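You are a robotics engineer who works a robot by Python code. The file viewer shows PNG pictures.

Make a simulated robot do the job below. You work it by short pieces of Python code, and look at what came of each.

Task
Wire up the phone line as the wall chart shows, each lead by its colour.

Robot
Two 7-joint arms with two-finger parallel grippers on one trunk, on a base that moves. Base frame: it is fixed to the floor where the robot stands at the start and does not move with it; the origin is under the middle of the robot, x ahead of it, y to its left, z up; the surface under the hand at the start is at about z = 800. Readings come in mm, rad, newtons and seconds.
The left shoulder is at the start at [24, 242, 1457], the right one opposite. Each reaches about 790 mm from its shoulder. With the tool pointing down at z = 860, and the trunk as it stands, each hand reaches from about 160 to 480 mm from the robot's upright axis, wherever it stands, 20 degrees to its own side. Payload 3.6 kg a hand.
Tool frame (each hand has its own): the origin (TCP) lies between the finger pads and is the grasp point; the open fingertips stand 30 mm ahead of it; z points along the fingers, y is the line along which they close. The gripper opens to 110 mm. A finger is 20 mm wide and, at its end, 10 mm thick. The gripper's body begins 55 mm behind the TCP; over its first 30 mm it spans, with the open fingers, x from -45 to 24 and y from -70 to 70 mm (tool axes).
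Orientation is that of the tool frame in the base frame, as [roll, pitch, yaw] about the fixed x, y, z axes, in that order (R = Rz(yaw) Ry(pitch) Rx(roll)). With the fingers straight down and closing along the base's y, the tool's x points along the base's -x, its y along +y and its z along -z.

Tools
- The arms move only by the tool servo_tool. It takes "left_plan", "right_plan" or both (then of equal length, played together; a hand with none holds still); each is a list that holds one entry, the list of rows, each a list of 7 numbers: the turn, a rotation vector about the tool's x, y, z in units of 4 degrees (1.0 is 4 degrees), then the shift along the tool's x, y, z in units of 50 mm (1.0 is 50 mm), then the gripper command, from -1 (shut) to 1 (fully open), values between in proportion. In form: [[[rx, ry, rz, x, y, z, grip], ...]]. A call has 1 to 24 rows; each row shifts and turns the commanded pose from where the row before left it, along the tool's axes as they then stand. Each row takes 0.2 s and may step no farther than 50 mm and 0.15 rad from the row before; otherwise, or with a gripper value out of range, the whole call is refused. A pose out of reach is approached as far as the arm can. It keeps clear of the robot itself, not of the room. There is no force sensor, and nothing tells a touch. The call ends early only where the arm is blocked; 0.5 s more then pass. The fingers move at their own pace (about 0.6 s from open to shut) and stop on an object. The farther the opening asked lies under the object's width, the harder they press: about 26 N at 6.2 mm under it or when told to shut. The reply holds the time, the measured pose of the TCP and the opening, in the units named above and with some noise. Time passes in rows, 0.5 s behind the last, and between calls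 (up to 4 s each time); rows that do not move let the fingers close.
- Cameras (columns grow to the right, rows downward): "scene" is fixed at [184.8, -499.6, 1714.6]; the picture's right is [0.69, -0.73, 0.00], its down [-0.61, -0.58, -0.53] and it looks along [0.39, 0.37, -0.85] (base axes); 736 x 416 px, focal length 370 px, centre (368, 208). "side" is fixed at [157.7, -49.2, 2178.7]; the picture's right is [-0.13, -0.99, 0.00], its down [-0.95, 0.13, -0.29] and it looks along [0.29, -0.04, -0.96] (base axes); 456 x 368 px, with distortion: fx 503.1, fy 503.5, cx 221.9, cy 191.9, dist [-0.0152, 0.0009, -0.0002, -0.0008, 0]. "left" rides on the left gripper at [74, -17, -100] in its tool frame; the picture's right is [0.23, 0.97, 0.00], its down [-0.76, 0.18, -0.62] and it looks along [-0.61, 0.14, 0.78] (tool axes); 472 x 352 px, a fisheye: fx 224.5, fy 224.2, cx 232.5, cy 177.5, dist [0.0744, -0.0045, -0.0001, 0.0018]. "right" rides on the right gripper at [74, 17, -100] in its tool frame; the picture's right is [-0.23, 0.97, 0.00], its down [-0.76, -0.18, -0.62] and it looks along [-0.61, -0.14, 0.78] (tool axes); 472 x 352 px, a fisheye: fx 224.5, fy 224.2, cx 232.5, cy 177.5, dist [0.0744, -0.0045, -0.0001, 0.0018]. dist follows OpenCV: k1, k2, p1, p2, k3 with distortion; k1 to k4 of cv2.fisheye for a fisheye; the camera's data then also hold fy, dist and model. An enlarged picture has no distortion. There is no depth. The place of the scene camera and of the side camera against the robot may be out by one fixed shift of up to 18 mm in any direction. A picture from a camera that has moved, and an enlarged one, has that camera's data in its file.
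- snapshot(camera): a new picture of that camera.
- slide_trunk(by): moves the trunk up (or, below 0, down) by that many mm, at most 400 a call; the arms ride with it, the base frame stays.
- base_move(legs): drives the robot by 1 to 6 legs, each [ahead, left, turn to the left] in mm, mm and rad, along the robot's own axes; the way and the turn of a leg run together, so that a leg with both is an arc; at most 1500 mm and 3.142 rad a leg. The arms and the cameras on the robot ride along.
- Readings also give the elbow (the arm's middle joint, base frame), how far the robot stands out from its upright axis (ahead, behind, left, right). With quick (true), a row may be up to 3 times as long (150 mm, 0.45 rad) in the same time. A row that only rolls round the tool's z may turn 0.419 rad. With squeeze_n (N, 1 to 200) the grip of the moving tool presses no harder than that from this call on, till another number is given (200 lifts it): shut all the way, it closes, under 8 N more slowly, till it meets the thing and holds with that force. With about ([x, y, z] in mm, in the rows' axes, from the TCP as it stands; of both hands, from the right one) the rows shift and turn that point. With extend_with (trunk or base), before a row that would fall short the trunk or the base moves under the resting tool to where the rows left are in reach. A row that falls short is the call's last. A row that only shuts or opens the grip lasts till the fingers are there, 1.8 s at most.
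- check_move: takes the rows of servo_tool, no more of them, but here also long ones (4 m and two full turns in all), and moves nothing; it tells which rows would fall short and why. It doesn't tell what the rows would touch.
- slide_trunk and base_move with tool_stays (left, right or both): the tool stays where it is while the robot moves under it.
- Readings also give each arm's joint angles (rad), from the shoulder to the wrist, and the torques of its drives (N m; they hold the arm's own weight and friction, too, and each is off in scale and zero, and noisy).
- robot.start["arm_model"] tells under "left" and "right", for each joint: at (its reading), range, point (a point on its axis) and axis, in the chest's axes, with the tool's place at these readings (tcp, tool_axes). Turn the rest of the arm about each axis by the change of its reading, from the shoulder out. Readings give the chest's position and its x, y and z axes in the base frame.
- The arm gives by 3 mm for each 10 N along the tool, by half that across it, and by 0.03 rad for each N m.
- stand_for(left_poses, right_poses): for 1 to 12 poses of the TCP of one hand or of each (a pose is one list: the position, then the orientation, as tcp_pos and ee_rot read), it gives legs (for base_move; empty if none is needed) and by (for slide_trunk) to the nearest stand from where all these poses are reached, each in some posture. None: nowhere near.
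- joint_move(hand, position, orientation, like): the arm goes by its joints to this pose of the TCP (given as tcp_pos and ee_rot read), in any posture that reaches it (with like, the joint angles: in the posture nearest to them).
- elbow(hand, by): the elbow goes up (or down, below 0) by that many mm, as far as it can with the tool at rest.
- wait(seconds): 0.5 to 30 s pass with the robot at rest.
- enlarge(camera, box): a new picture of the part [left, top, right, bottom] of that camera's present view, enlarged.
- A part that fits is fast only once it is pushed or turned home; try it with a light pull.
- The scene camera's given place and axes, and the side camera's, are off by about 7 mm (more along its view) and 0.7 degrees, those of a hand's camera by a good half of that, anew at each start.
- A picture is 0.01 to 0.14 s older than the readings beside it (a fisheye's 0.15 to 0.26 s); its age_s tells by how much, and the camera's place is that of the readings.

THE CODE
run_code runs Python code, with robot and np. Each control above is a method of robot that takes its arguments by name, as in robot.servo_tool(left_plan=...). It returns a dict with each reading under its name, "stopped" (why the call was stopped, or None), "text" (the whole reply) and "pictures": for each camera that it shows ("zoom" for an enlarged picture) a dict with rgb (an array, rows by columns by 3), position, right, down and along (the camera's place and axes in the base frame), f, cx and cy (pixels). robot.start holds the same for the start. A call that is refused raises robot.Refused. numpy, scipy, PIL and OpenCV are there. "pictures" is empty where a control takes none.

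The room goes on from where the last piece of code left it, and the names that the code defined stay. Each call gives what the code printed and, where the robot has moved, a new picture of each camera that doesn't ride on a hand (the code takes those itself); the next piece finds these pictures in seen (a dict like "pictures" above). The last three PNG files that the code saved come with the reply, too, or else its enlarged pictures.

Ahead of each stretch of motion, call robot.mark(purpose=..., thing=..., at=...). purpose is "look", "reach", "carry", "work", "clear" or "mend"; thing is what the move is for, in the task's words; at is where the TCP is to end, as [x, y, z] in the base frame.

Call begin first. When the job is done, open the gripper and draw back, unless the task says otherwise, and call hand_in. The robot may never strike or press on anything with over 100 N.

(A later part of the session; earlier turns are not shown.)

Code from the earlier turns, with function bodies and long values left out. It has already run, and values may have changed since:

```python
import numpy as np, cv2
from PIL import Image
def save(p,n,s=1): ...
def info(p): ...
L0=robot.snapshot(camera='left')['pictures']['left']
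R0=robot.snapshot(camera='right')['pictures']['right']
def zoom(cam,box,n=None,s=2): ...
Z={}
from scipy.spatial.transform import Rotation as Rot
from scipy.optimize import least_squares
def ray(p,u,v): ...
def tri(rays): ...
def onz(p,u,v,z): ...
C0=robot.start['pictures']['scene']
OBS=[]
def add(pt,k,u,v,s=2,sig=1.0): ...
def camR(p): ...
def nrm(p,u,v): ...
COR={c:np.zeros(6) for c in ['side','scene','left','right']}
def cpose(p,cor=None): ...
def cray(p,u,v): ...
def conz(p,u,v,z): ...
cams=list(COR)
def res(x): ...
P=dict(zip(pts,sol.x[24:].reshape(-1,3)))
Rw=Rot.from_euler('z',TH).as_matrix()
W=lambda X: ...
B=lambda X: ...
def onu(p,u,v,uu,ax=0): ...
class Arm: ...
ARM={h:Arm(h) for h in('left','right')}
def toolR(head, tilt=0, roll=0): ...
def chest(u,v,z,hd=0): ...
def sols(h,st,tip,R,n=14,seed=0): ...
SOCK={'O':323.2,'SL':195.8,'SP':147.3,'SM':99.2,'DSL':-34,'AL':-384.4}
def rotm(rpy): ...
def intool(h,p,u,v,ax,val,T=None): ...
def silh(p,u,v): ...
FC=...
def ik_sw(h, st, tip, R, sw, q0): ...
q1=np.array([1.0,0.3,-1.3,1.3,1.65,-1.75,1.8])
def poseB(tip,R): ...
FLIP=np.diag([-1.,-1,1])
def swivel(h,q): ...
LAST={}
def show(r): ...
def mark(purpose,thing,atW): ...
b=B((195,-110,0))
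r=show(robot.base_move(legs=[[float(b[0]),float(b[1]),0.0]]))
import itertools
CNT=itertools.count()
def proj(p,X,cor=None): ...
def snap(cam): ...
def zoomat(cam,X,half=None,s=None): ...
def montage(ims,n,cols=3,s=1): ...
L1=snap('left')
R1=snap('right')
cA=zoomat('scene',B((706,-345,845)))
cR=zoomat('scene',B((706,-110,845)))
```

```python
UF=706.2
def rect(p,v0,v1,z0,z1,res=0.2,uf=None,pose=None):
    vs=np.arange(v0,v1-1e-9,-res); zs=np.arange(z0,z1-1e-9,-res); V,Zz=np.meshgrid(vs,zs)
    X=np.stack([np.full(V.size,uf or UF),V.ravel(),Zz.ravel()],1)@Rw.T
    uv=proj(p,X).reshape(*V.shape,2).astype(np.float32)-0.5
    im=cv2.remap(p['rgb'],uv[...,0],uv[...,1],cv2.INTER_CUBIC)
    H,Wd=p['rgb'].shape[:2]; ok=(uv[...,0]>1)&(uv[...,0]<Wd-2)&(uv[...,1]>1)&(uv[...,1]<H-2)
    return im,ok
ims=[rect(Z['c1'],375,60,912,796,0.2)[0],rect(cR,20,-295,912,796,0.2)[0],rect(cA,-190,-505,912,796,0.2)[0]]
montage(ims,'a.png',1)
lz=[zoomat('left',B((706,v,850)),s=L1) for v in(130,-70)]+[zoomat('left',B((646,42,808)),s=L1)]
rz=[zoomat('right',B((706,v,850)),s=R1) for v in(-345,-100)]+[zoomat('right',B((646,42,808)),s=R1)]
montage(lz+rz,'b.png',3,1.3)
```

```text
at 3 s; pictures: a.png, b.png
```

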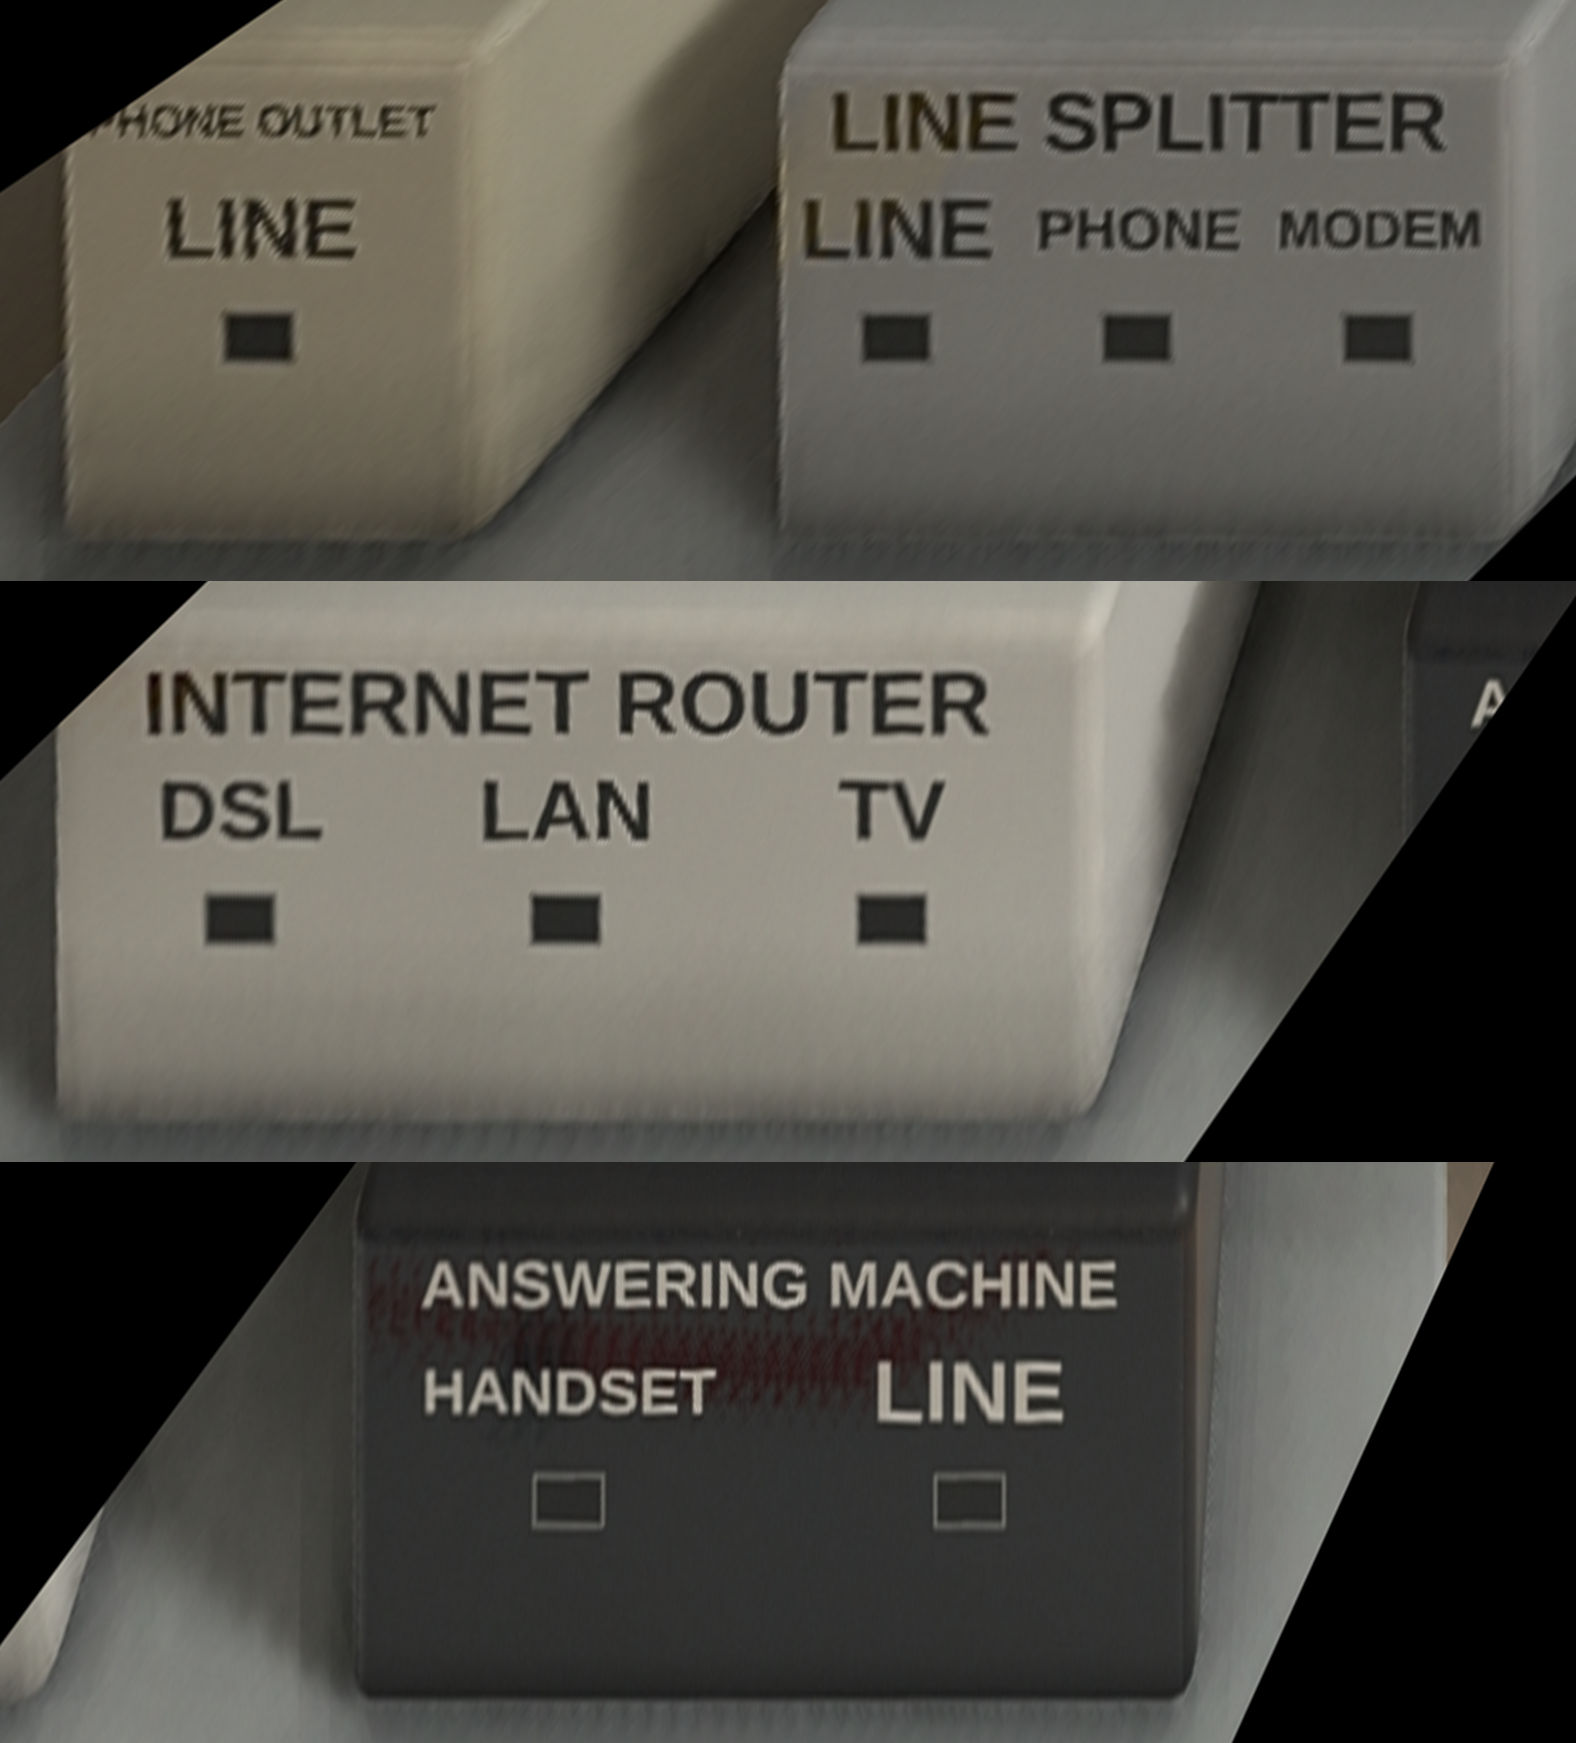

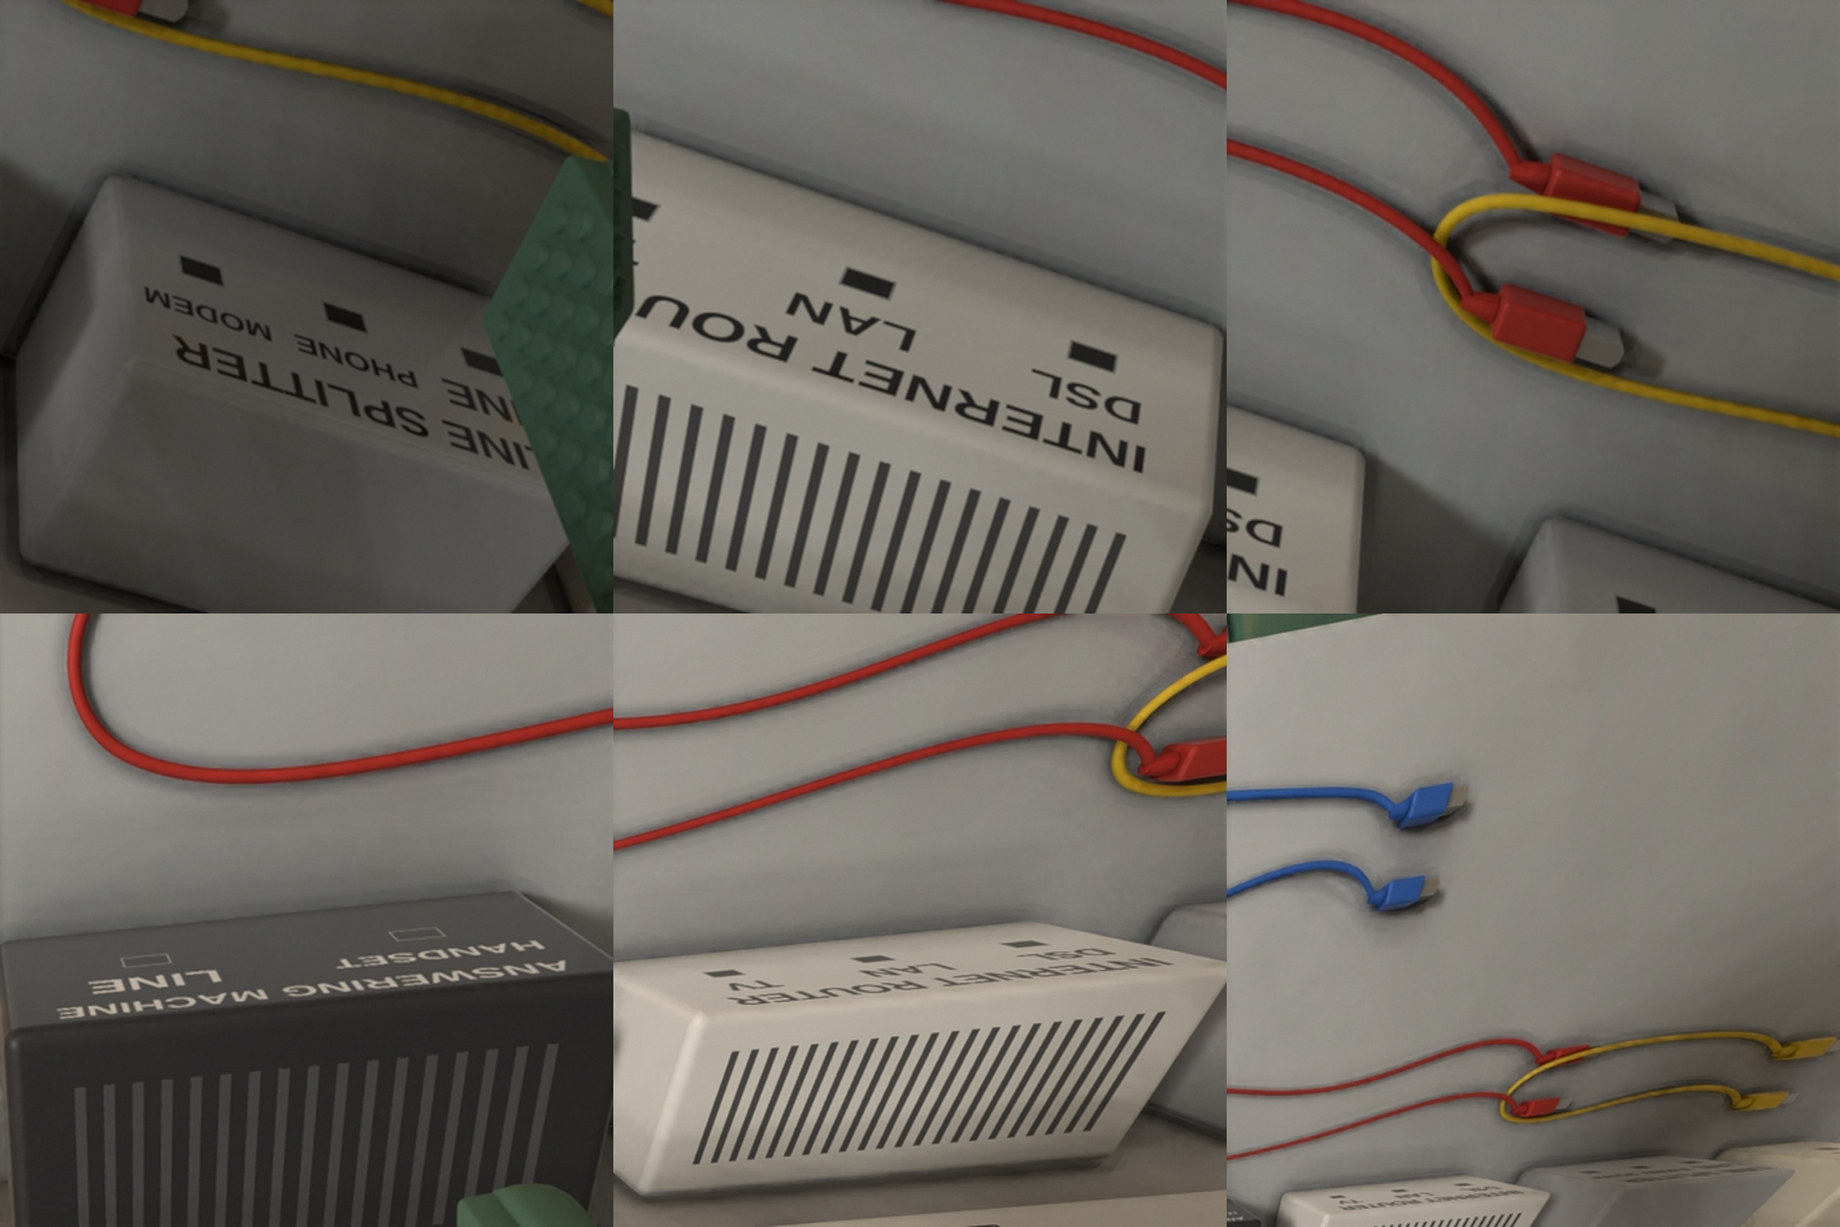

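```python
import scipy.ndimage as ndi, scipy.sparse as sp
RES=0.2
ANC={}
def gray(im): return im.astype(np.float32).mean(2)
for p,v0,lst in [(Z['c1'],375,[('O',258,338),('Ot',260,228),('Ou',345,120),('SL',896,338),('SP',1137,338),('SM',1378,338),('St1',898,228),('St2',1140,228),('St3',1380,228),('Su1',925,122),('Su2',1130,122),('Su3',1360,122)]),
 (cR,20,[('DSL',240,338),('LAN',566,338),('TV',891,338),('Rt1',240,230),('Rt2',566,230),('Rt3',891,230),('Ru1',240,122),('Ru2',500,122),('Ru3',700,122),('Ru4',900,122)]),
 (cA,-190,[('AH',568,338),('AL',969,338),('At1',490,230),('At2',650,230),('At3',969,230),('Au1',500,122),('Au2',720,122),('Au3',900,122),('Au4',1040,122)])]:
    for n,x,y in lst:
        v,z=v0-RES*x,912-RES*y; hw,hh=(10,8) if y==338 else (14,9)
        if y==338:
            for _ in range(2):  # centre by point symmetry
                g=gray(rect(p,v+hw+2,v-hw-2,z+hh+2,z-hh-2)[0]); g=g-ndi.gaussian_filter(g,25); t=np.ascontiguousarray(g[10:-10,10:-10][::-1,::-1])
                c=cv2.matchTemplate(g,t,cv2.TM_CCOEFF_NORMED); j,i=np.unravel_index(c.argmax(),c.shape)
                sub=lambda a,b,c_:0.5*(a-c_)/(a-2*b+c_)
                v-=(i+sub(c[j,i-1],c[j,i],c[j,i+1])-10)*RES/2; z-=(j+sub(c[j-1,i],c[j,i],c[j+1,i])-10)*RES/2
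        ANC[n]=dict(X=np.array([UF,v,z]),hw=hw,hh=hh,T=gray(rect(p,v+hw,v-hw,z+hh,z-hh)[0]))
ST={}  # per-station pose correction (camera frame)
def skey(p): return (p['cam'],)+tuple(np.round(p['position'],1))+tuple(np.round(p['along'],4))
def cpose(p,cor=None):
    c=COR[p['cam']]; R=camR(p); o=np.array(p['position'],float)
    s=ST.get(skey(p))
    if s is not None: o=o+R@s[3:]; R=R@cv2.Rodrigues(s[:3])[0]
    return o+R@c[3:], R@cv2.Rodrigues(c[:3])[0]
def match(p,search=7,thr=0.8,names=None):
    out={}
    o,R=cpose(p); H,Wd=p['rgb'].shape[:2]
    for n,a in ANC.items():
        if names and n not in names: continue
        u,v,z=a['X']; d=R.T@(B(a['X'])-o)
        if d[2]<20: continue
        uv=proj(p,B(a['X']))
        if not(0<uv[0]<Wd and 0<uv[1]<H): continue
        im,ok=rect(p,v+a['hw']+search,v-a['hw']-search,z+a['hh']+search,z-a['hh']-search,uf=u)
        g=ndi.gaussian_filter(gray(im),2); T=ndi.gaussian_filter(a['T'],1.5)
        c=cv2.matchTemplate(g,T,cv2.TM_CCOEFF_NORMED); j,i=np.unravel_index(c.argmax(),c.shape)
        if c.max()<thr or j in(0,c.shape[0]-1) or i in(0,c.shape[1]-1): continue
        if not ok[j:j+T.shape[0],i:i+T.shape[1]].all(): continue
        sub=lambda a,b,c_:0.5*(a-c_)/(a-2*b+c_)
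        dv=search-(i+sub(c[j,i-1],c[j,i],c[j,i+1]))*RES; dz=search-(j+sub(c[j-1,i],c[j,i],c[j+1,i]))*RES
        out[n]=(proj(p,B(a['X']+[0,dv,dz])),dv,dz,c.max())
    return out
FOBS=[]
def addpic(p,search=7,thr=0.85,verbose=True):
    m=match(p,search,thr)
    if len(m)>=3:
        d=np.array([[x[1],x[2]] for x in m.values()]); md=np.median(d,0)
        m={n:x for n,x in m.items() if np.hypot(x[1]-md[0],x[2]-md[1])<3}
    for n,x in m.items(): FOBS.append((n,p,nrm(p,*x[0]),0.35))
    if verbose: print(p['cam'],len(m),' '.join('%s(%.1f,%.1f,%.2f)'%(n,*x[1:]) for n,x in m.items()))
for k in ['c1','c2','s1','s2','s3','r1','r2','l1','lf1','rf1']: addpic(Z[k])
for p in [cR,cA]+lz+rz[:2]: addpic(p,search=9)
```

```text
scene 12 O(0.0,-0.0,1.00) Ot(-0.0,0.0,1.00) Ou(0.0,-0.0,1.00) SL(0.0,-0.0,1.00) SP(0.0,-0.0,1.00) SM(0.0,-0.0,1.00) St1(-0.0,-0.0,1.00) St2(-0.0,-0.0,1.00) St3(-0.0,-0.0,1.00) Su1(-0.0,-0.0,1.00) Su2(-0.0,0.0,1.00) Su3(0.0,-0.0,1.00)
scene 9 SL(0.0,0.0,1.00) SP(0.0,0.1,1.00) SM(0.0,0.1,1.00) St1(0.0,0.1,0.97) St2(0.0,0.1,0.97) St3(0.1,0.1,0.96) Su1(0.0,-0.0,0.98) Su2(0.0,0.0,0.98) Su3(0.0,0.0,0.98)
side 6 SL(-0.0,-0.3,1.00) SP(-0.1,-0.3,0.99) St1(0.3,-0.1,0.97) St2(0.2,-0.1,0.97) Su1(0.3,-0.1,0.97) Su2(0.2,-0.1,0.97)
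side 6 SM(-0.1,-0.3,0.99) St3(0.2,-0.1,0.95) Su3(0.2,0.2,0.97) DSL(-0.3,-0.1,1.00) Rt1(-0.0,0.1,0.98) Ru1(-0.0,0.0,0.99)
side 9 AH(-0.6,-0.3,0.95) AL(-0.7,-0.2,0.95) At1(-0.2,0.1,0.98) At2(-0.3,-0.0,0.96) At3(-0.4,0.0,0.99) Au1(-0.3,0.0,0.97) Au2(-0.3,0.0,0.97) Au3(-0.4,0.0,0.97) Au4(-0.4,0.2,0.97)
right 10 O(-1.2,0.4,0.98) SL(-0.9,0.5,0.98) SP(-0.8,0.6,0.98) SM(-0.7,0.6,0.98) St1(-0.8,0.3,0.88) St2(-0.7,0.4,0.86) St3(-0.7,0.4,0.86) Su1(-0.7,0.3,0.91) Su2(-0.7,0.3,0.91) Su3(-0.6,0.4,0.92)
right 12 TV(-0.4,0.6,0.99) Rt3(-0.3,0.4,0.99) Ru4(-0.2,0.4,0.98) AH(-0.4,0.7,0.90) AL(-0.4,0.7,0.92) At1(-0.2,0.5,0.96) At2(-0.2,0.5,0.93) At3(-0.3,0.5,0.97) Au1(-0.2,0.5,0.97) Au2(-0.2,0.4,0.96) Au3(-0.2,0.5,0.97) Au4(-0.3,0.6,0.96)
left 2 SP(-0.3,0.5,0.89) SM(-0.2,1.0,0.99)
left 1 DSL(0.0,1.1,1.00)
right 4 SM(-0.7,0.3,0.99) TV(-0.4,0.3,1.00) Rt3(-0.3,0.2,0.99) Ru4(-0.3,0.1,0.99)
scene 10 DSL(0.0,-0.0,1.00) LAN(0.0,-0.0,1.00) TV(0.0,-0.0,1.00) Rt1(-0.0,0.0,1.00) Rt2(-0.0,0.0,1.00) Rt3(0.0,0.0,1.00) Ru1(-0.0,-0.0,1.00) Ru2(0.0,0.0,1.00) Ru3(-0.0,-0.0,1.00) Ru4(0.0,-0.0,1.00)
scene 9 AH(-0.0,-0.0,1.00) AL(-0.0,0.0,1.00) At1(0.0,-0.0,1.00) At2(-0.0,-0.0,1.00) At3(-0.0,-0.0,1.00) Au1(-0.0,-0.0,1.00) Au2(-0.0,-0.0,1.00) Au3(-0.0,0.0,1.00) Au4(-0.0,-0.0,1.00)
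left 8 SL(0.4,-1.9,0.96) SP(0.4,-1.9,1.00) SM(0.5,-2.0,1.00) St2(0.6,-2.0,0.98) St3(0.6,-2.0,0.97) Su1(0.5,-1.9,0.92) Su2(0.5,-1.9,0.98) Su3(0.5,-1.9,0.98)
left 7 DSL(0.4,-2.1,1.00) LAN(0.2,-2.3,1.00) Rt1(0.7,-2.1,0.99) Rt2(0.5,-2.3,0.98) Ru1(0.6,-2.0,0.99) Ru2(0.5,-2.1,0.99) Ru3(0.4,-2.3,0.99)
left 0 
right 9 AH(1.3,-4.7,0.91) AL(0.3,-4.0,0.92) At1(1.3,-3.9,0.96) At2(1.0,-3.6,0.92) At3(0.3,-3.1,0.98) Au1(1.4,-3.7,0.95) Au2(0.8,-3.4,0.95) Au3(0.5,-3.0,0.96) Au4(0.2,-2.8,0.96)
right 10 DSL(6.7,-7.2,0.98) LAN(5.1,-6.5,0.97) TV(3.8,-5.9,0.98) Rt1(5.9,-6.2,0.86) Rt2(4.4,-5.5,0.87) Rt3(3.2,-5.0,0.94) Ru1(5.9,-5.8,0.91) Ru2(4.8,-5.3,0.91) Ru3(4.0,-5.1,0.91) Ru4(3.3,-4.7,0.93)
at 3 s; pictures: none, as the robot has not moved
```

```python
SCR={'left':[(77,213),(147,228.5),(319,252),(369,255)],'right':[(89.5,260),(136,259),(302.5,240),(374.5,225.5)]}
sz={}
ims=[]
for h in SCR:
    for i,(u,v) in enumerate(SCR[h]):
        p=zoom(h,[u-20,v-20,u+20,v+20]); p['cam']=h; sz[h,i]=p; ims.append(p)
montage(ims,'a.png',4)
```

```text
at 3 s; pictures: a.png
```

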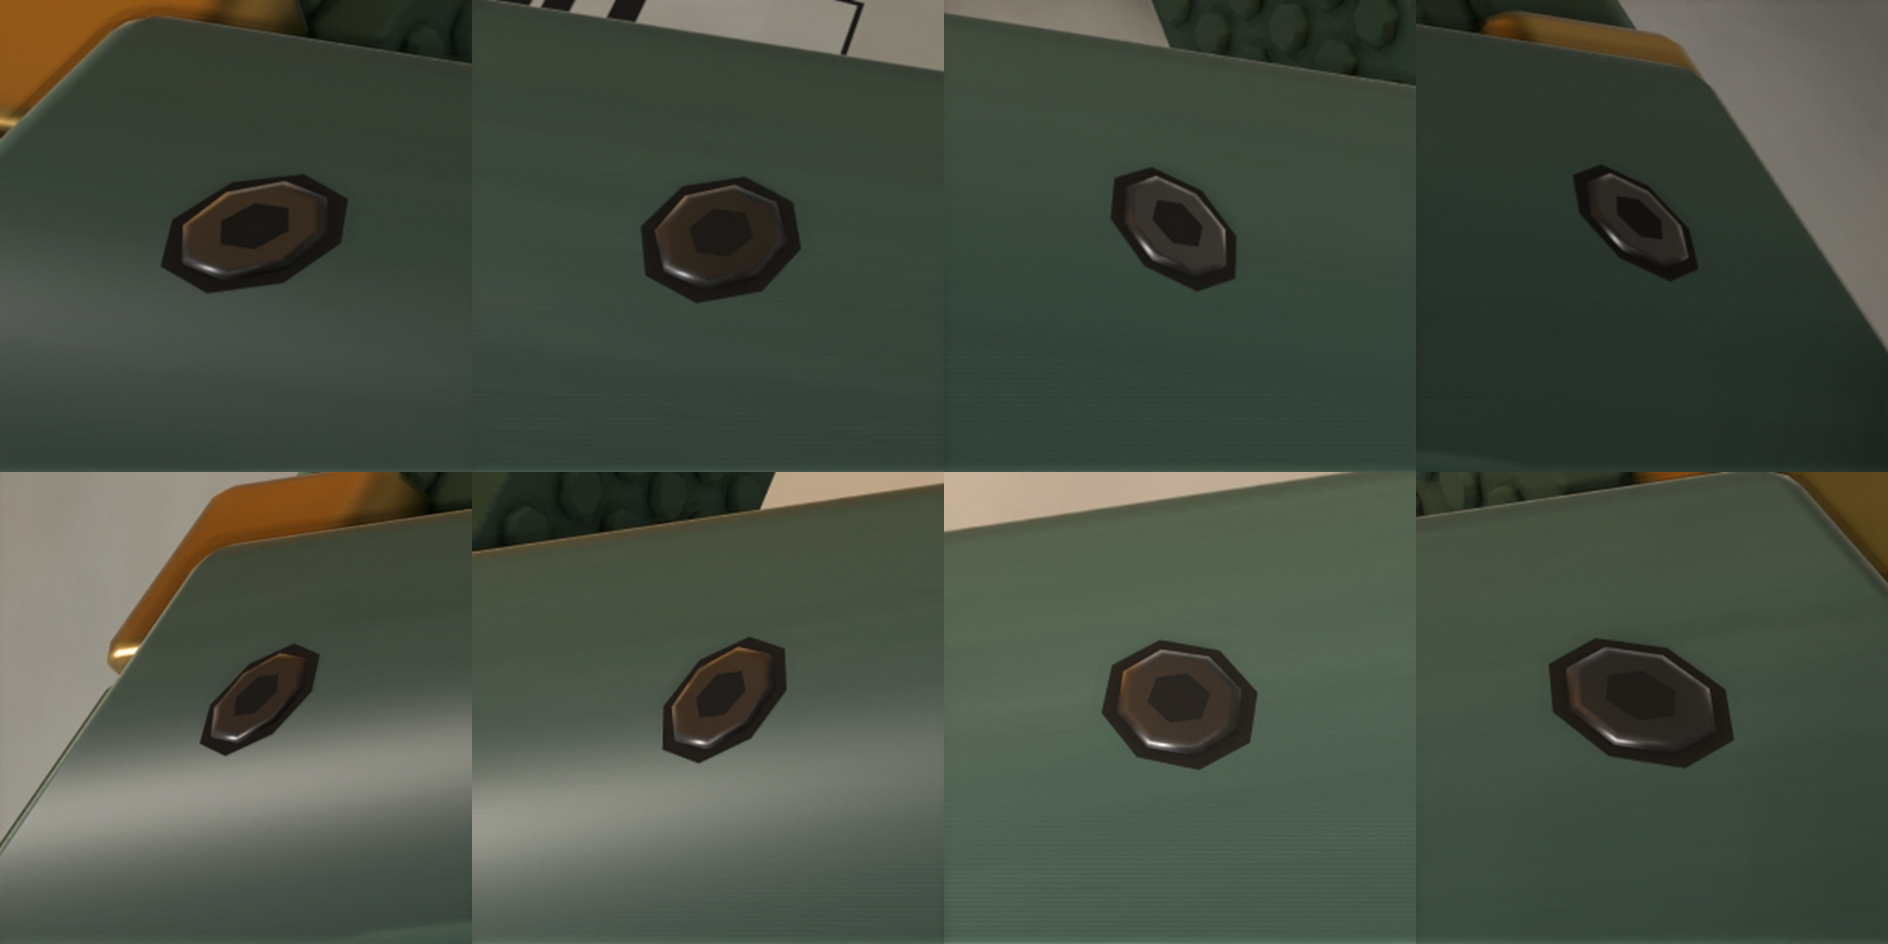

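```python
SCP={('left',0):(255,226),('left',1):(721-472,232),('left',2):(1177-944,222),('left',3):(1639-1416,217),('right',0):(256,694-472),('right',1):(721-472,694-472),('right',2):(1178-944,697-472),('right',3):(1640-1416,695-472)}
def nomR(h):
    sg=1 if h=='right' else -1; az=np.radians(13.16); el=np.radians(38.53)
    al=np.array([-np.sin(el)*np.cos(az),-sg*np.sin(el)*np.sin(az),np.cos(el)]); ri=np.array([-sg*np.sin(az),np.cos(az),0]); return np.array([ri,np.cross(al,ri),al]).T
NOM={h:(np.array([73.8,17.25*(1 if h=='right' else -1),-100.]),nomR(h)) for h in('left','right')}
def cam_in_tool(h,cor=None):
    c=(cor or COR)[h]; t,R=NOM[h]; return t+R@c[3:],R@cv2.Rodrigues(c[:3])[0]
def tool_of(p,st=True):
    R=camR(p); o=np.array(p['position'],float); s=ST.get(skey(p)) if st else None
    if s is not None: o=o+R@s[3:]; R=R@cv2.Rodrigues(s[:3])[0]
    t,Rn=NOM[p['cam']]; Rt=R@Rn.T; return o-Rt@t,Rt
PRI={}
def fuse(p,r,dbg=False):
    # prior for a station from the TCP reading, the joint readings and the camera's own pose
    h=p['cam']; t0,R0_=tool_of(p,False); t1=np.array(r[h+'_tcp_pos']); R1_=rotm(r[h+'_ee_rot'])
    Rc=np.array(r['chest axes']).T; x,Rq=ARM[h].fk(np.array(r[h+'_joint angles'])); t2=np.array(r['chest position'])+Rc@x; R2=Rc@Rq
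    if dbg: print('  cam',W(t0),'tcp',W(t1),'fk',W(t2),np.degrees(cv2.Rodrigues(R1_@R0_.T)[0].ravel()),np.degrees(cv2.Rodrigues(R2@R0_.T)[0].ravel()))
    t=0.5*t0+0.5*t1; Rm=Rot.from_matrix([R0_,R1_]).mean().as_matrix()
    tn,Rn=NOM[h]; R=camR(p); PRI[skey(p)]=np.r_[cv2.Rodrigues(R.T@Rm@Rn)[0].ravel(),R.T@(t+Rm@tn-p['position'])]
for p in(L0,R0): fuse(p,robot.start,True)
for p in(L1,R1): fuse(p,LAST,True)
GOBS=[]  # gripper features: (hand, kind, args, ray, sigma rad)
for (h,i),(u,v) in SCP.items(): GOBS.append((h,'screw',i,nrm(sz[h,i],u,v),0.0007))
for h in FC:
    for k,u,v,x,y in FC[h]: GOBS.append((h,'tip',(np.sign(x),np.sign(y),109.9),nrm(Z[k],u/2,v/2),0.0015))
GP=np.array([24,42,24,-64,9.7,0,30.])  # screw x, y outer, y inner, z, pad half width, pad dy, tip z
GP0=GP.copy(); GPS=np.array([0.5,5,5,5,0.4,0.4,0.3])
def gpoint(kind,a,g):
    if kind=='screw': return np.array([g[0],[-g[1],-g[2],g[2],g[1]][a],g[3]])
    return np.array([a[0]*g[4],a[1]*(a[2]/2+g[5]),g[6]])
for q,k,u,v,s in OBS:
    if q in('Yf','Yn','Rf','Rn','Bf','Bn','chTR','chBL','blL','blR','yeL','yeR'): FOBS.append((q,Z[k],nrm(Z[k],u,v),s))
PT={n:a['X'].copy() for n,a in ANC.items()}
for q in P:
    if q not in PT and q[0]!='t': PT[q]=W(P[q])
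SOCKS=['O','SL','SP','SM','DSL','LAN','TV','AH','AL']
PL=np.array([UF,0.,0.,844.6])
def BA(verbose=True):
    global GP,PL
    sts=sorted({skey(p) for n,p,_,_ in FOBS if p['cam'] in('left','right')}); names=sorted({n for n,*_ in FOBS})
    i_s=24; i_p=i_s+6*len(sts); i_g=i_p+3*len(names)
    x0=np.r_[np.concatenate([COR[c] for c in cams]),np.concatenate([ST.get(s,np.zeros(6)) for s in sts]),np.concatenate([PT[n] for n in names]),GP,PL]
    grp={}
    for n,p,d,s in FOBS: grp.setdefault(skey(p),[p,[]])[1].append((names.index(n),d,s/p['f']*d[2]))
    G=[(p['cam'],sts.index(k) if k in sts else -1,np.array(p['position'],float),camR(p),np.array([a[0] for a in l]),np.array([a[1] for a in l]),np.array([max(a[2],1.2e-4) for a in l])) for k,(p,l) in grp.items()]
    ia=np.array([names.index(n) for n in names if n in ANC]); isock=np.array([n in SOCKS for n in names if n in ANC]); ipl=[names.index(n) for n in('Yf','Yn','Rn','Bf','Bn')]
    def f(x):
        cor={c:x[6*i:6*i+6] for i,c in enumerate(cams)}; X=x[i_p:i_g].reshape(-1,3); XB=X@Rw.T; g=x[i_g:i_g+7]; pl=x[i_g+7:]; out=[]
        for cam,si,o,R,idx,d,sg in G:
            if si>=0:
                s=x[i_s+6*si:i_s+6*si+6]; o=o+R@s[3:]; R=R@cv2.Rodrigues(s[:3])[0]
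            c=cor[cam]; o=o+R@c[3:]; R=R@cv2.Rodrigues(c[:3])[0]
            e=(XB[idx]-o)@R; e/=np.linalg.norm(e,axis=1)[:,None]; out.append((np.cross(e,d)/sg[:,None]).ravel())
        for h,kind,a,d,sg in GOBS:
            o,R=cam_in_tool(h,cor); e=R.T@(gpoint(kind,a,g)-o); out.append(np.cross(e/np.linalg.norm(e),d)/sg)
        for c in cams:
            fx=c in('side','scene'); out+= [cor[c][:3]/(0.008 if fx else 0.005),cor[c][3:]/(10 if fx else 2.5)]
        for si,k in enumerate(sts):
            s=x[i_s+6*si:i_s+6*si+6]-PRI.get(k,np.zeros(6)); out+=[s[:3]/0.0015,s[3:]/(0.8 if k in PRI else 1.1)]
        out.append((g-GP0)/GPS)
        out.append((X[ia,0]-pl[0]-pl[1]*X[ia,1]/1000-pl[2]*(~isock))/0.15); out.append([pl[2]/0.5])
        out.append((X[ia[isock],2]-pl[3])/0.08); out.append((X[ipl,2]-X[ipl,2].mean())/0.5)
        return np.concatenate(out)
    s=least_squares(f,x0,x_scale='jac',loss='soft_l1',f_scale=2,max_nfev=25); x=s.x
    for i,c in enumerate(cams): COR[c]=x[6*i:6*i+6]
    for i,k in enumerate(sts): ST[k]=x[i_s+6*i:i_s+6*i+6]
    for i,n in enumerate(names): PT[n]=x[i_p+3*i:i_p+3*i+3]
    GP=x[i_g:i_g+7]; PL=x[i_g+7:]
    for n in ANC: ANC[n]['X']=PT[n].copy()
    if verbose:
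        print('rms',np.sqrt(np.mean(s.fun**2)).round(2),'max',np.abs(s.fun).max().round(1),'GP',GP,'PL',PL)
        for c in cams: print(' ',c,np.degrees(COR[c][:3]),COR[c][3:])
        for k in sts[-8:]: d=ST[k]-PRI.get(k,np.zeros(6)); print('  st',k[:4],np.degrees(d[:3]),d[3:])
        print({n:PT[n].round(1).tolist() for n in['O','SL','SP','SM','DSL','AL','Yf','Yn','Rf','Rn','Bf','Bn']})
import time; t=time.time(); BA(); print(time.time()-t)
```

```text
cam [ 340.5   80.4 1142.5] tcp [ 338.75   79.79 1142.7 ] fk [ 339.95   80.27 1143.17] [ 0.07 -0.05 -0.03] [0.06 0.   0.07]
  cam [ 468.62 -326.1  1176.1 ] tcp [ 468.04 -324.8  1176.3 ] fk [ 467.95 -325.3  1178.02] [ 0.03 -0.   -0.03] [-0.05 -0.03  0.05]
  cam [ 538.32  -35.08 1140.74] tcp [ 538.82  -35.14 1143.1 ] fk [ 537.06  -36.07 1143.64] [-0.09 -0.06 -0.03] [-0.09  0.01 -0.03]
  cam [ 666.63 -440.89 1176.77] tcp [ 665.59 -440.48 1176.8 ] fk [ 665.22 -440.65 1178.21] [ 0.02  0.01 -0.19] [ 0.02 -0.11 -0.07]
rms 0.27 max 2.0 GP [ 23.53  45.66  25.05 -63.1    9.66   0.47  29.93] PL [705.85   1.18   0.3  842.81]
  side [ 0.28 -0.02  0.43] [ 0.88 -6.91 11.05]
  scene [-0.51  0.21  0.36] [9.58 7.4  4.3 ]
  left [-0.12  0.08 -0.12] [3.2  0.34 2.24]
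  right [ 0.02 -0.16 -0.13] [ 0.49 -2.58  1.2 ]
  st ('left', np.float64(274.4), np.float64(16.7), np.float64(1242.5)) [0.03 0.05 0.02] [ 0.13 -0.2   0.67]
  st ('left', np.float64(454.9), np.float64(-124.6), np.float64(1240.7)) [ 0.02  0.04 -0.  ] [ 0.06 -0.22 -0.74]
  st ('right', np.float64(346.7), np.float64(-368.9), np.float64(1276.1)) [-0.02 -0.01 -0.02] [-0.13 -0.03 -0.28]
  st ('right', np.float64(527.6), np.float64(-509.5), np.float64(1276.9)) [-0.05 -0.02  0.05] [0.17 0.5  0.23]
{'O': [706.2, 324.6, 842.8], 'SL': [706.1, 197.2, 842.8], 'SP': [706.0, 149.1, 842.8], 'SM': [706.0, 101.0, 842.8], 'DSL': [705.8, -26.3, 842.8], 'AL': [705.4, -382.1, 842.8], 'Yf': [662.5, 269.7, 806.3], 'Yn': [622.3, 269.0, 806.3], 'Rf': [645.8, 44.3, 806.5], 'Rn': [604.9, 42.4, 806.2], 'Bf': [487.9, -162.7, 806.2], 'Bn': [448.0, -163.3, 806.3]}
14.917418241500854
at 3 s; pictures: none, as the robot has not moved
```

```python
cb=zoom('scene',[130,40,330,200]); cb['cam']='scene'; save(cb,'a.png',2)
sb=zoom('side',[0,200,260,368]); sb['cam']='side'; save(sb,'b.png',3)
lb=zoom('left',[120,0,400,120]); lb['cam']='left'; save(lb,'c.png',2)
```

```text
at 3 s; pictures: a.png, b.png, c.png
```

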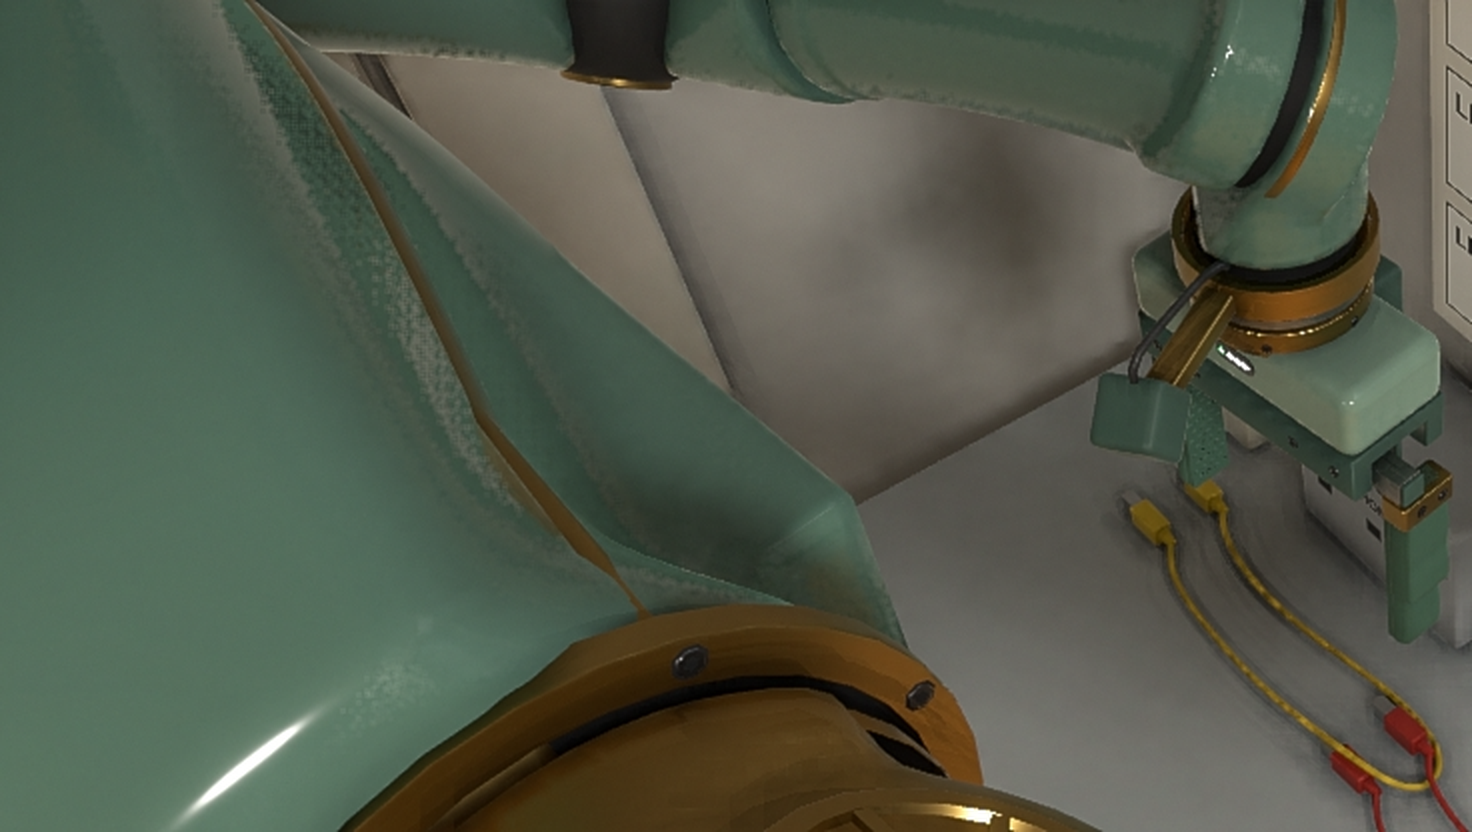

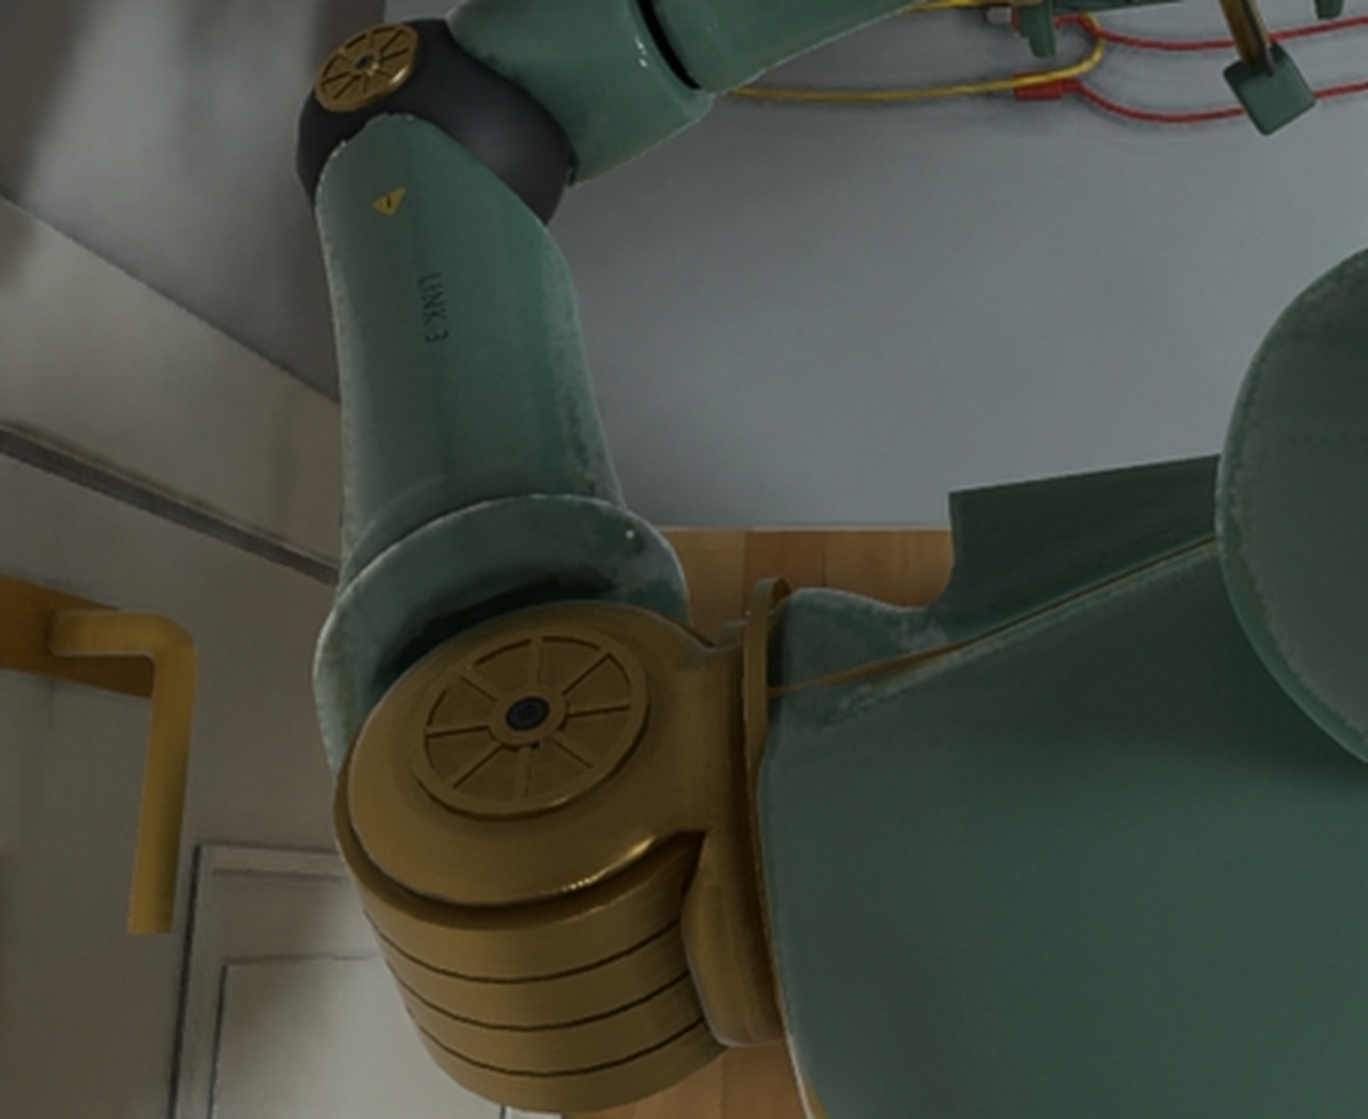

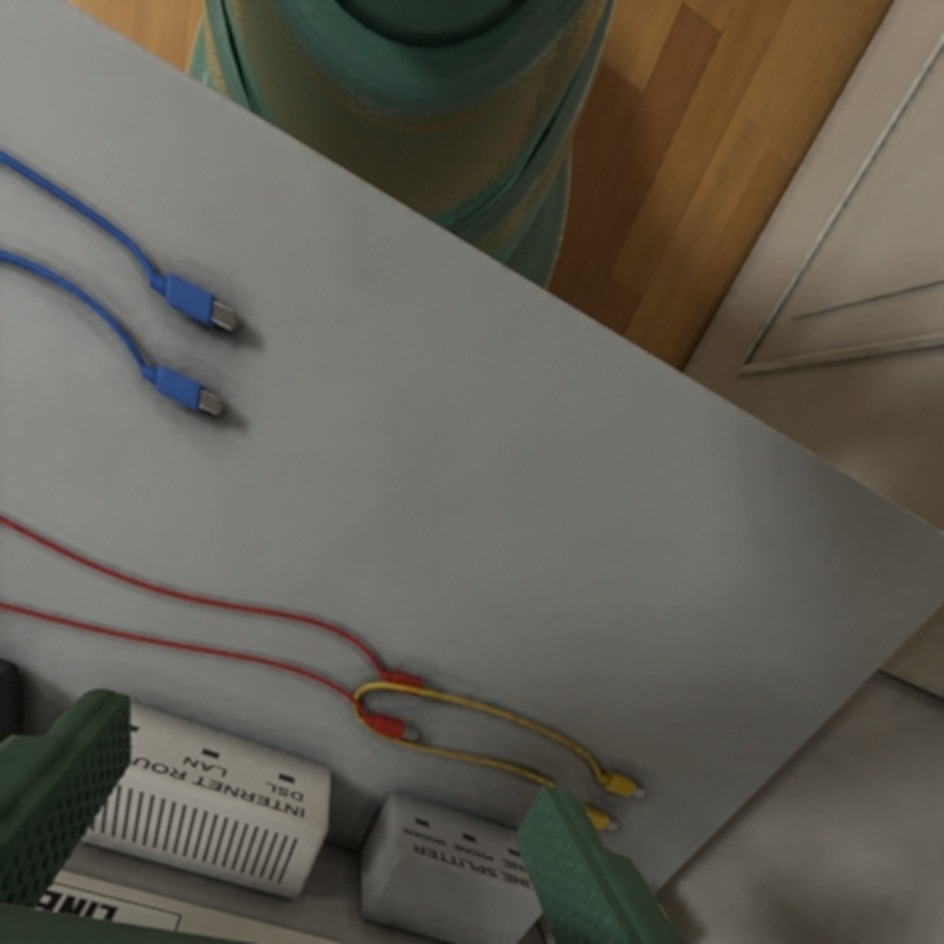

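```python
for uv in [(850,497),(300,45),(600,280),(905,645)]:
    X,e=tri([cray(sb,950/3,492/3),cray(cb,uv[0]/2,uv[1]/2)]); print(uv,W(X),e)
    X,e=tri([cray(sb,1218/3,456/3),cray(cb,uv[0]/2,uv[1]/2)]); print('   ',W(X),e)
for z in (1100,1200,1300,1400): print(z,W(conz(sb,950/3,492/3,z)),W(conz(sb,1218/3,456/3,z)))
print('shelf edge',W(conz(sb,800/3,528/3,800)),W(conz(lb,545/2,290/2,800)),W(conz(lb,190/2,75/2,800)))
X,e=tri([cray(sb,170/3,635/3),cray(Z['cg'],305/2,215/2)]); print('handle bend',W(X),e)
print('handle end',W(conz(sb,150/3,932/3,X[2])))
```

```text
(850, 497) [ 362.69   53.11 1163.13] [32.6, 32.6]
    [ 347.83  -46.39 1263.87] [21.5, 21.5]
(300, 45) [ 297.51   36.1  1404.77] [5.3, 5.3]
    [ 295.05  -41.13 1450.65] [0.6, 0.6]
(600, 280) [ 327.19   44.1  1299.76] [18.4, 18.4]
    [ 319.63  -43.07 1367.75] [11.0, 11.0]
(905, 645) [ 371.51   62.97 1062.83] [25.7, 25.7]
    [ 353.53  -46.64 1192.53] [15.2, 15.2]
1100 [ 339.76   61.69 1100.  ] [ 353.81  -47.33 1100.  ]
1200 [ 324.15   53.27 1200.  ] [ 336.89  -45.57 1200.  ]
1300 [ 308.54   44.86 1300.  ] [ 319.97  -43.8  1300.  ]
1400 [ 292.93   36.44 1400.  ] [ 303.05  -42.03 1400.  ]
shelf edge [368.36 164.32 800.  ] [371.41  22.72 800.  ] [ 371.47 -179.47  800.  ]
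handle bend [ 288.25  393.78 1043.24] [2.0, 2.0]
handle end [ 170.89  389.38 1043.24]
at 3 s; pictures: none, as the robot has not moved
```

```python
c=np.array([185.2,-141.2,0])
o,d=cray(sb,950/3,492/3); om=o.copy(); om[1]=2*c[1]-o[1]; dm=d*[1,-1,1]
X,e=tri([(om,dm),cray(cb,850/2,497/2)]); print(X-c,W(X),e)
def ony(p,u,v,y): o,d=cray(p,u,v); return o+d*(y-o[1])/d[1]
for uv in [(300,45),(600,280),(850,497),(880,570),(905,645)]:
    Y=ony(cb,uv[0]/2,uv[1]/2,X[1]); print(uv,Y-c,W(Y))
for uv in [(100,330),(200,390),(270,440),(300,475),(316,520),(316,565),(290,620)]:
    Y=ony(C0,uv[0]/2,uv[1]/2,X[1]-c[1]); Y2=ony(C0,uv[0]/2,uv[1]/2,-(X[1]-c[1])); print('start',uv,Y,Y2)
Image.fromarray(C0['rgb'][100:350,0:230]).resize((920,1000),Image.LANCZOS).save('a.png')
```

```text
[ 100.31 -134.29 1457.48] [ 319.97 -234.58 1457.48] [0.1, 0.1]
(300, 45) [  57.23 -134.29 1567.28] [ 277.28 -240.38 1567.28]
(600, 280) [  77.09 -134.29 1519.95] [ 296.96 -237.7  1519.95]
(850, 497) [ 100.17 -134.29 1457.48] [ 319.83 -234.6  1457.48]
(880, 570) [ 100.5  -134.29 1438.04] [ 320.15 -234.56 1438.04]
(905, 645) [  99.77 -134.29 1416.94] [ 319.43 -234.65 1416.94]
start (100, 330) [ 141.77 -134.29 1425.66] [ 108.29  134.29 1224.15]
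start (200, 390) [ 151.58 -134.29 1362.93] [ 125.13  134.29 1116.49]
start (270, 440) [ 157.19 -134.29 1299.71] [ 134.76  134.29 1007.99]
start (300, 475) [ 153.93 -134.29 1255.88] [129.16 134.29 932.76]
start (316, 520) [ 138.9  -134.29 1205.23] [103.36 134.29 845.84]
start (316, 565) [ 114.64 -134.29 1159.97] [ 61.73 134.29 768.17]
start (290, 620) [  71.42 -134.29 1122.04] [-12.45 134.29 703.07]
at 3 s; pictures: a.png
```

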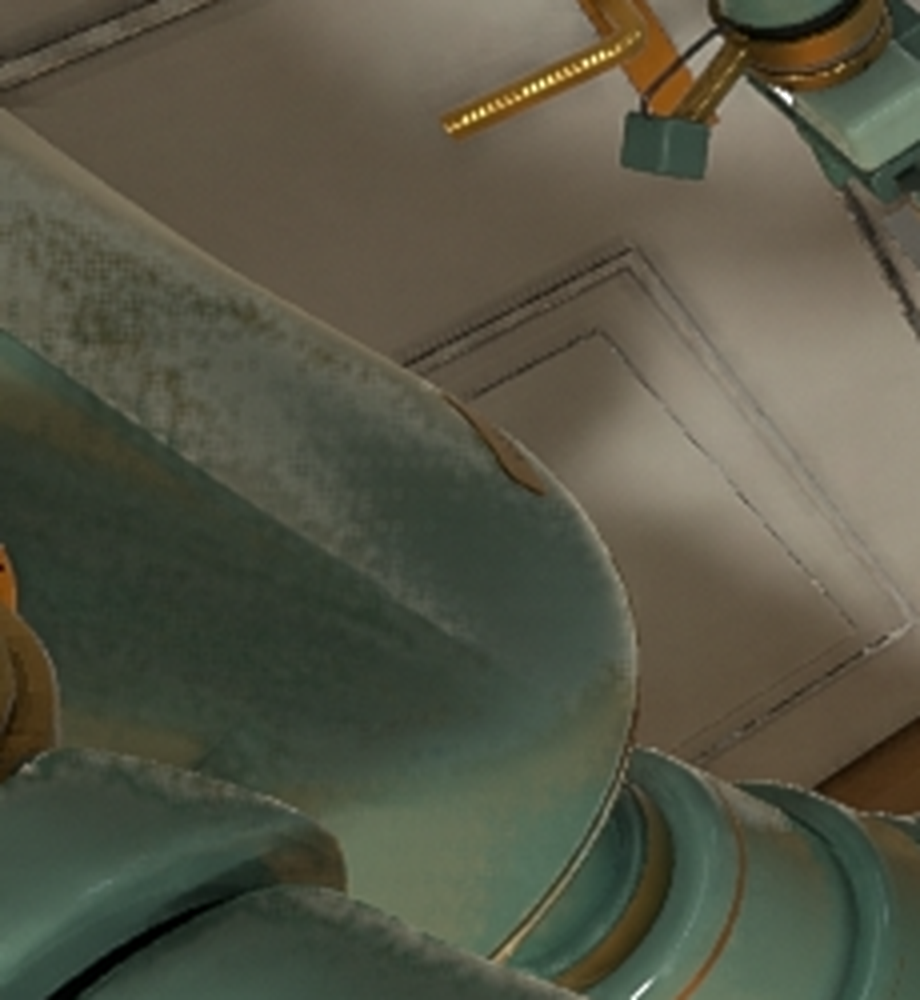

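```python
mark('reach','red lead',(646,42,837))
r=show(robot.slide_trunk(by=-262))
print(r['stands out'],r['chest axes'])
L2=snap('left');R2=snap('right'); fuse(L2,r,True); fuse(R2,r,True)
lz=[zoomat('left',B((706,v,850)),s=L2) for v in(130,-60)]+[zoomat('left',B((646,42,808)),s=L2)]
rz=[zoomat('right',B((706,v,850)),s=R2) for v in(-345,-130)]
montage(lz+rz,'a.png',3,1.3); montage([L2,R2],'b.png',2,2)
for p in lz+rz: addpic(p)
```

```text
t 6.7 stopped: None base [181.8, -140.1, 0.002] chest [232.4, -141.0, 1196.1]
  left tcp [536.19 -35.81 881.1 ] rpy [ 0.02 -0.06  7.7 ] open 109.9 elbow [ 521.  244. 1129.] sw 96 q [ 1.52  0.33 -1.8   2.03  1.78 -1.67  2.25]
  right tcp [ 664.65 -440.2   916.2 ] rpy [ 0.02 -0.11  7.7 ] open 109.9 elbow [ 437. -620. 1129.] sw 83 q [ 1.02  1.26 -1.04  1.94  1.92 -1.83  1.21]
[475.0, 303.0, 376.0, 603.0] [[0.9901, 0.0001, -0.1401], [-0.0001, 1.0, 0.0001], [0.1401, -0.0001, 0.9901]]
  cam [537.13 -34.8  880.36] tcp [536.19 -35.81 881.1 ] fk [537.69 -35.05 882.56] [-0.   -0.02 -0.02] [-0.05 -0.06  0.05]
  cam [ 665.18 -440.65  916.57] tcp [ 664.65 -440.2   916.2 ] fk [ 666.66 -440.06  917.69] [ 0.06  0.01 -0.18] [-0.03 -0.07 -0.06]
left 0 
left 0 
left 0 
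right 0 
right 1 Au1(4.2,-1.8,0.96)
at 7 s; pictures: scene, side, a.png, b.png
```

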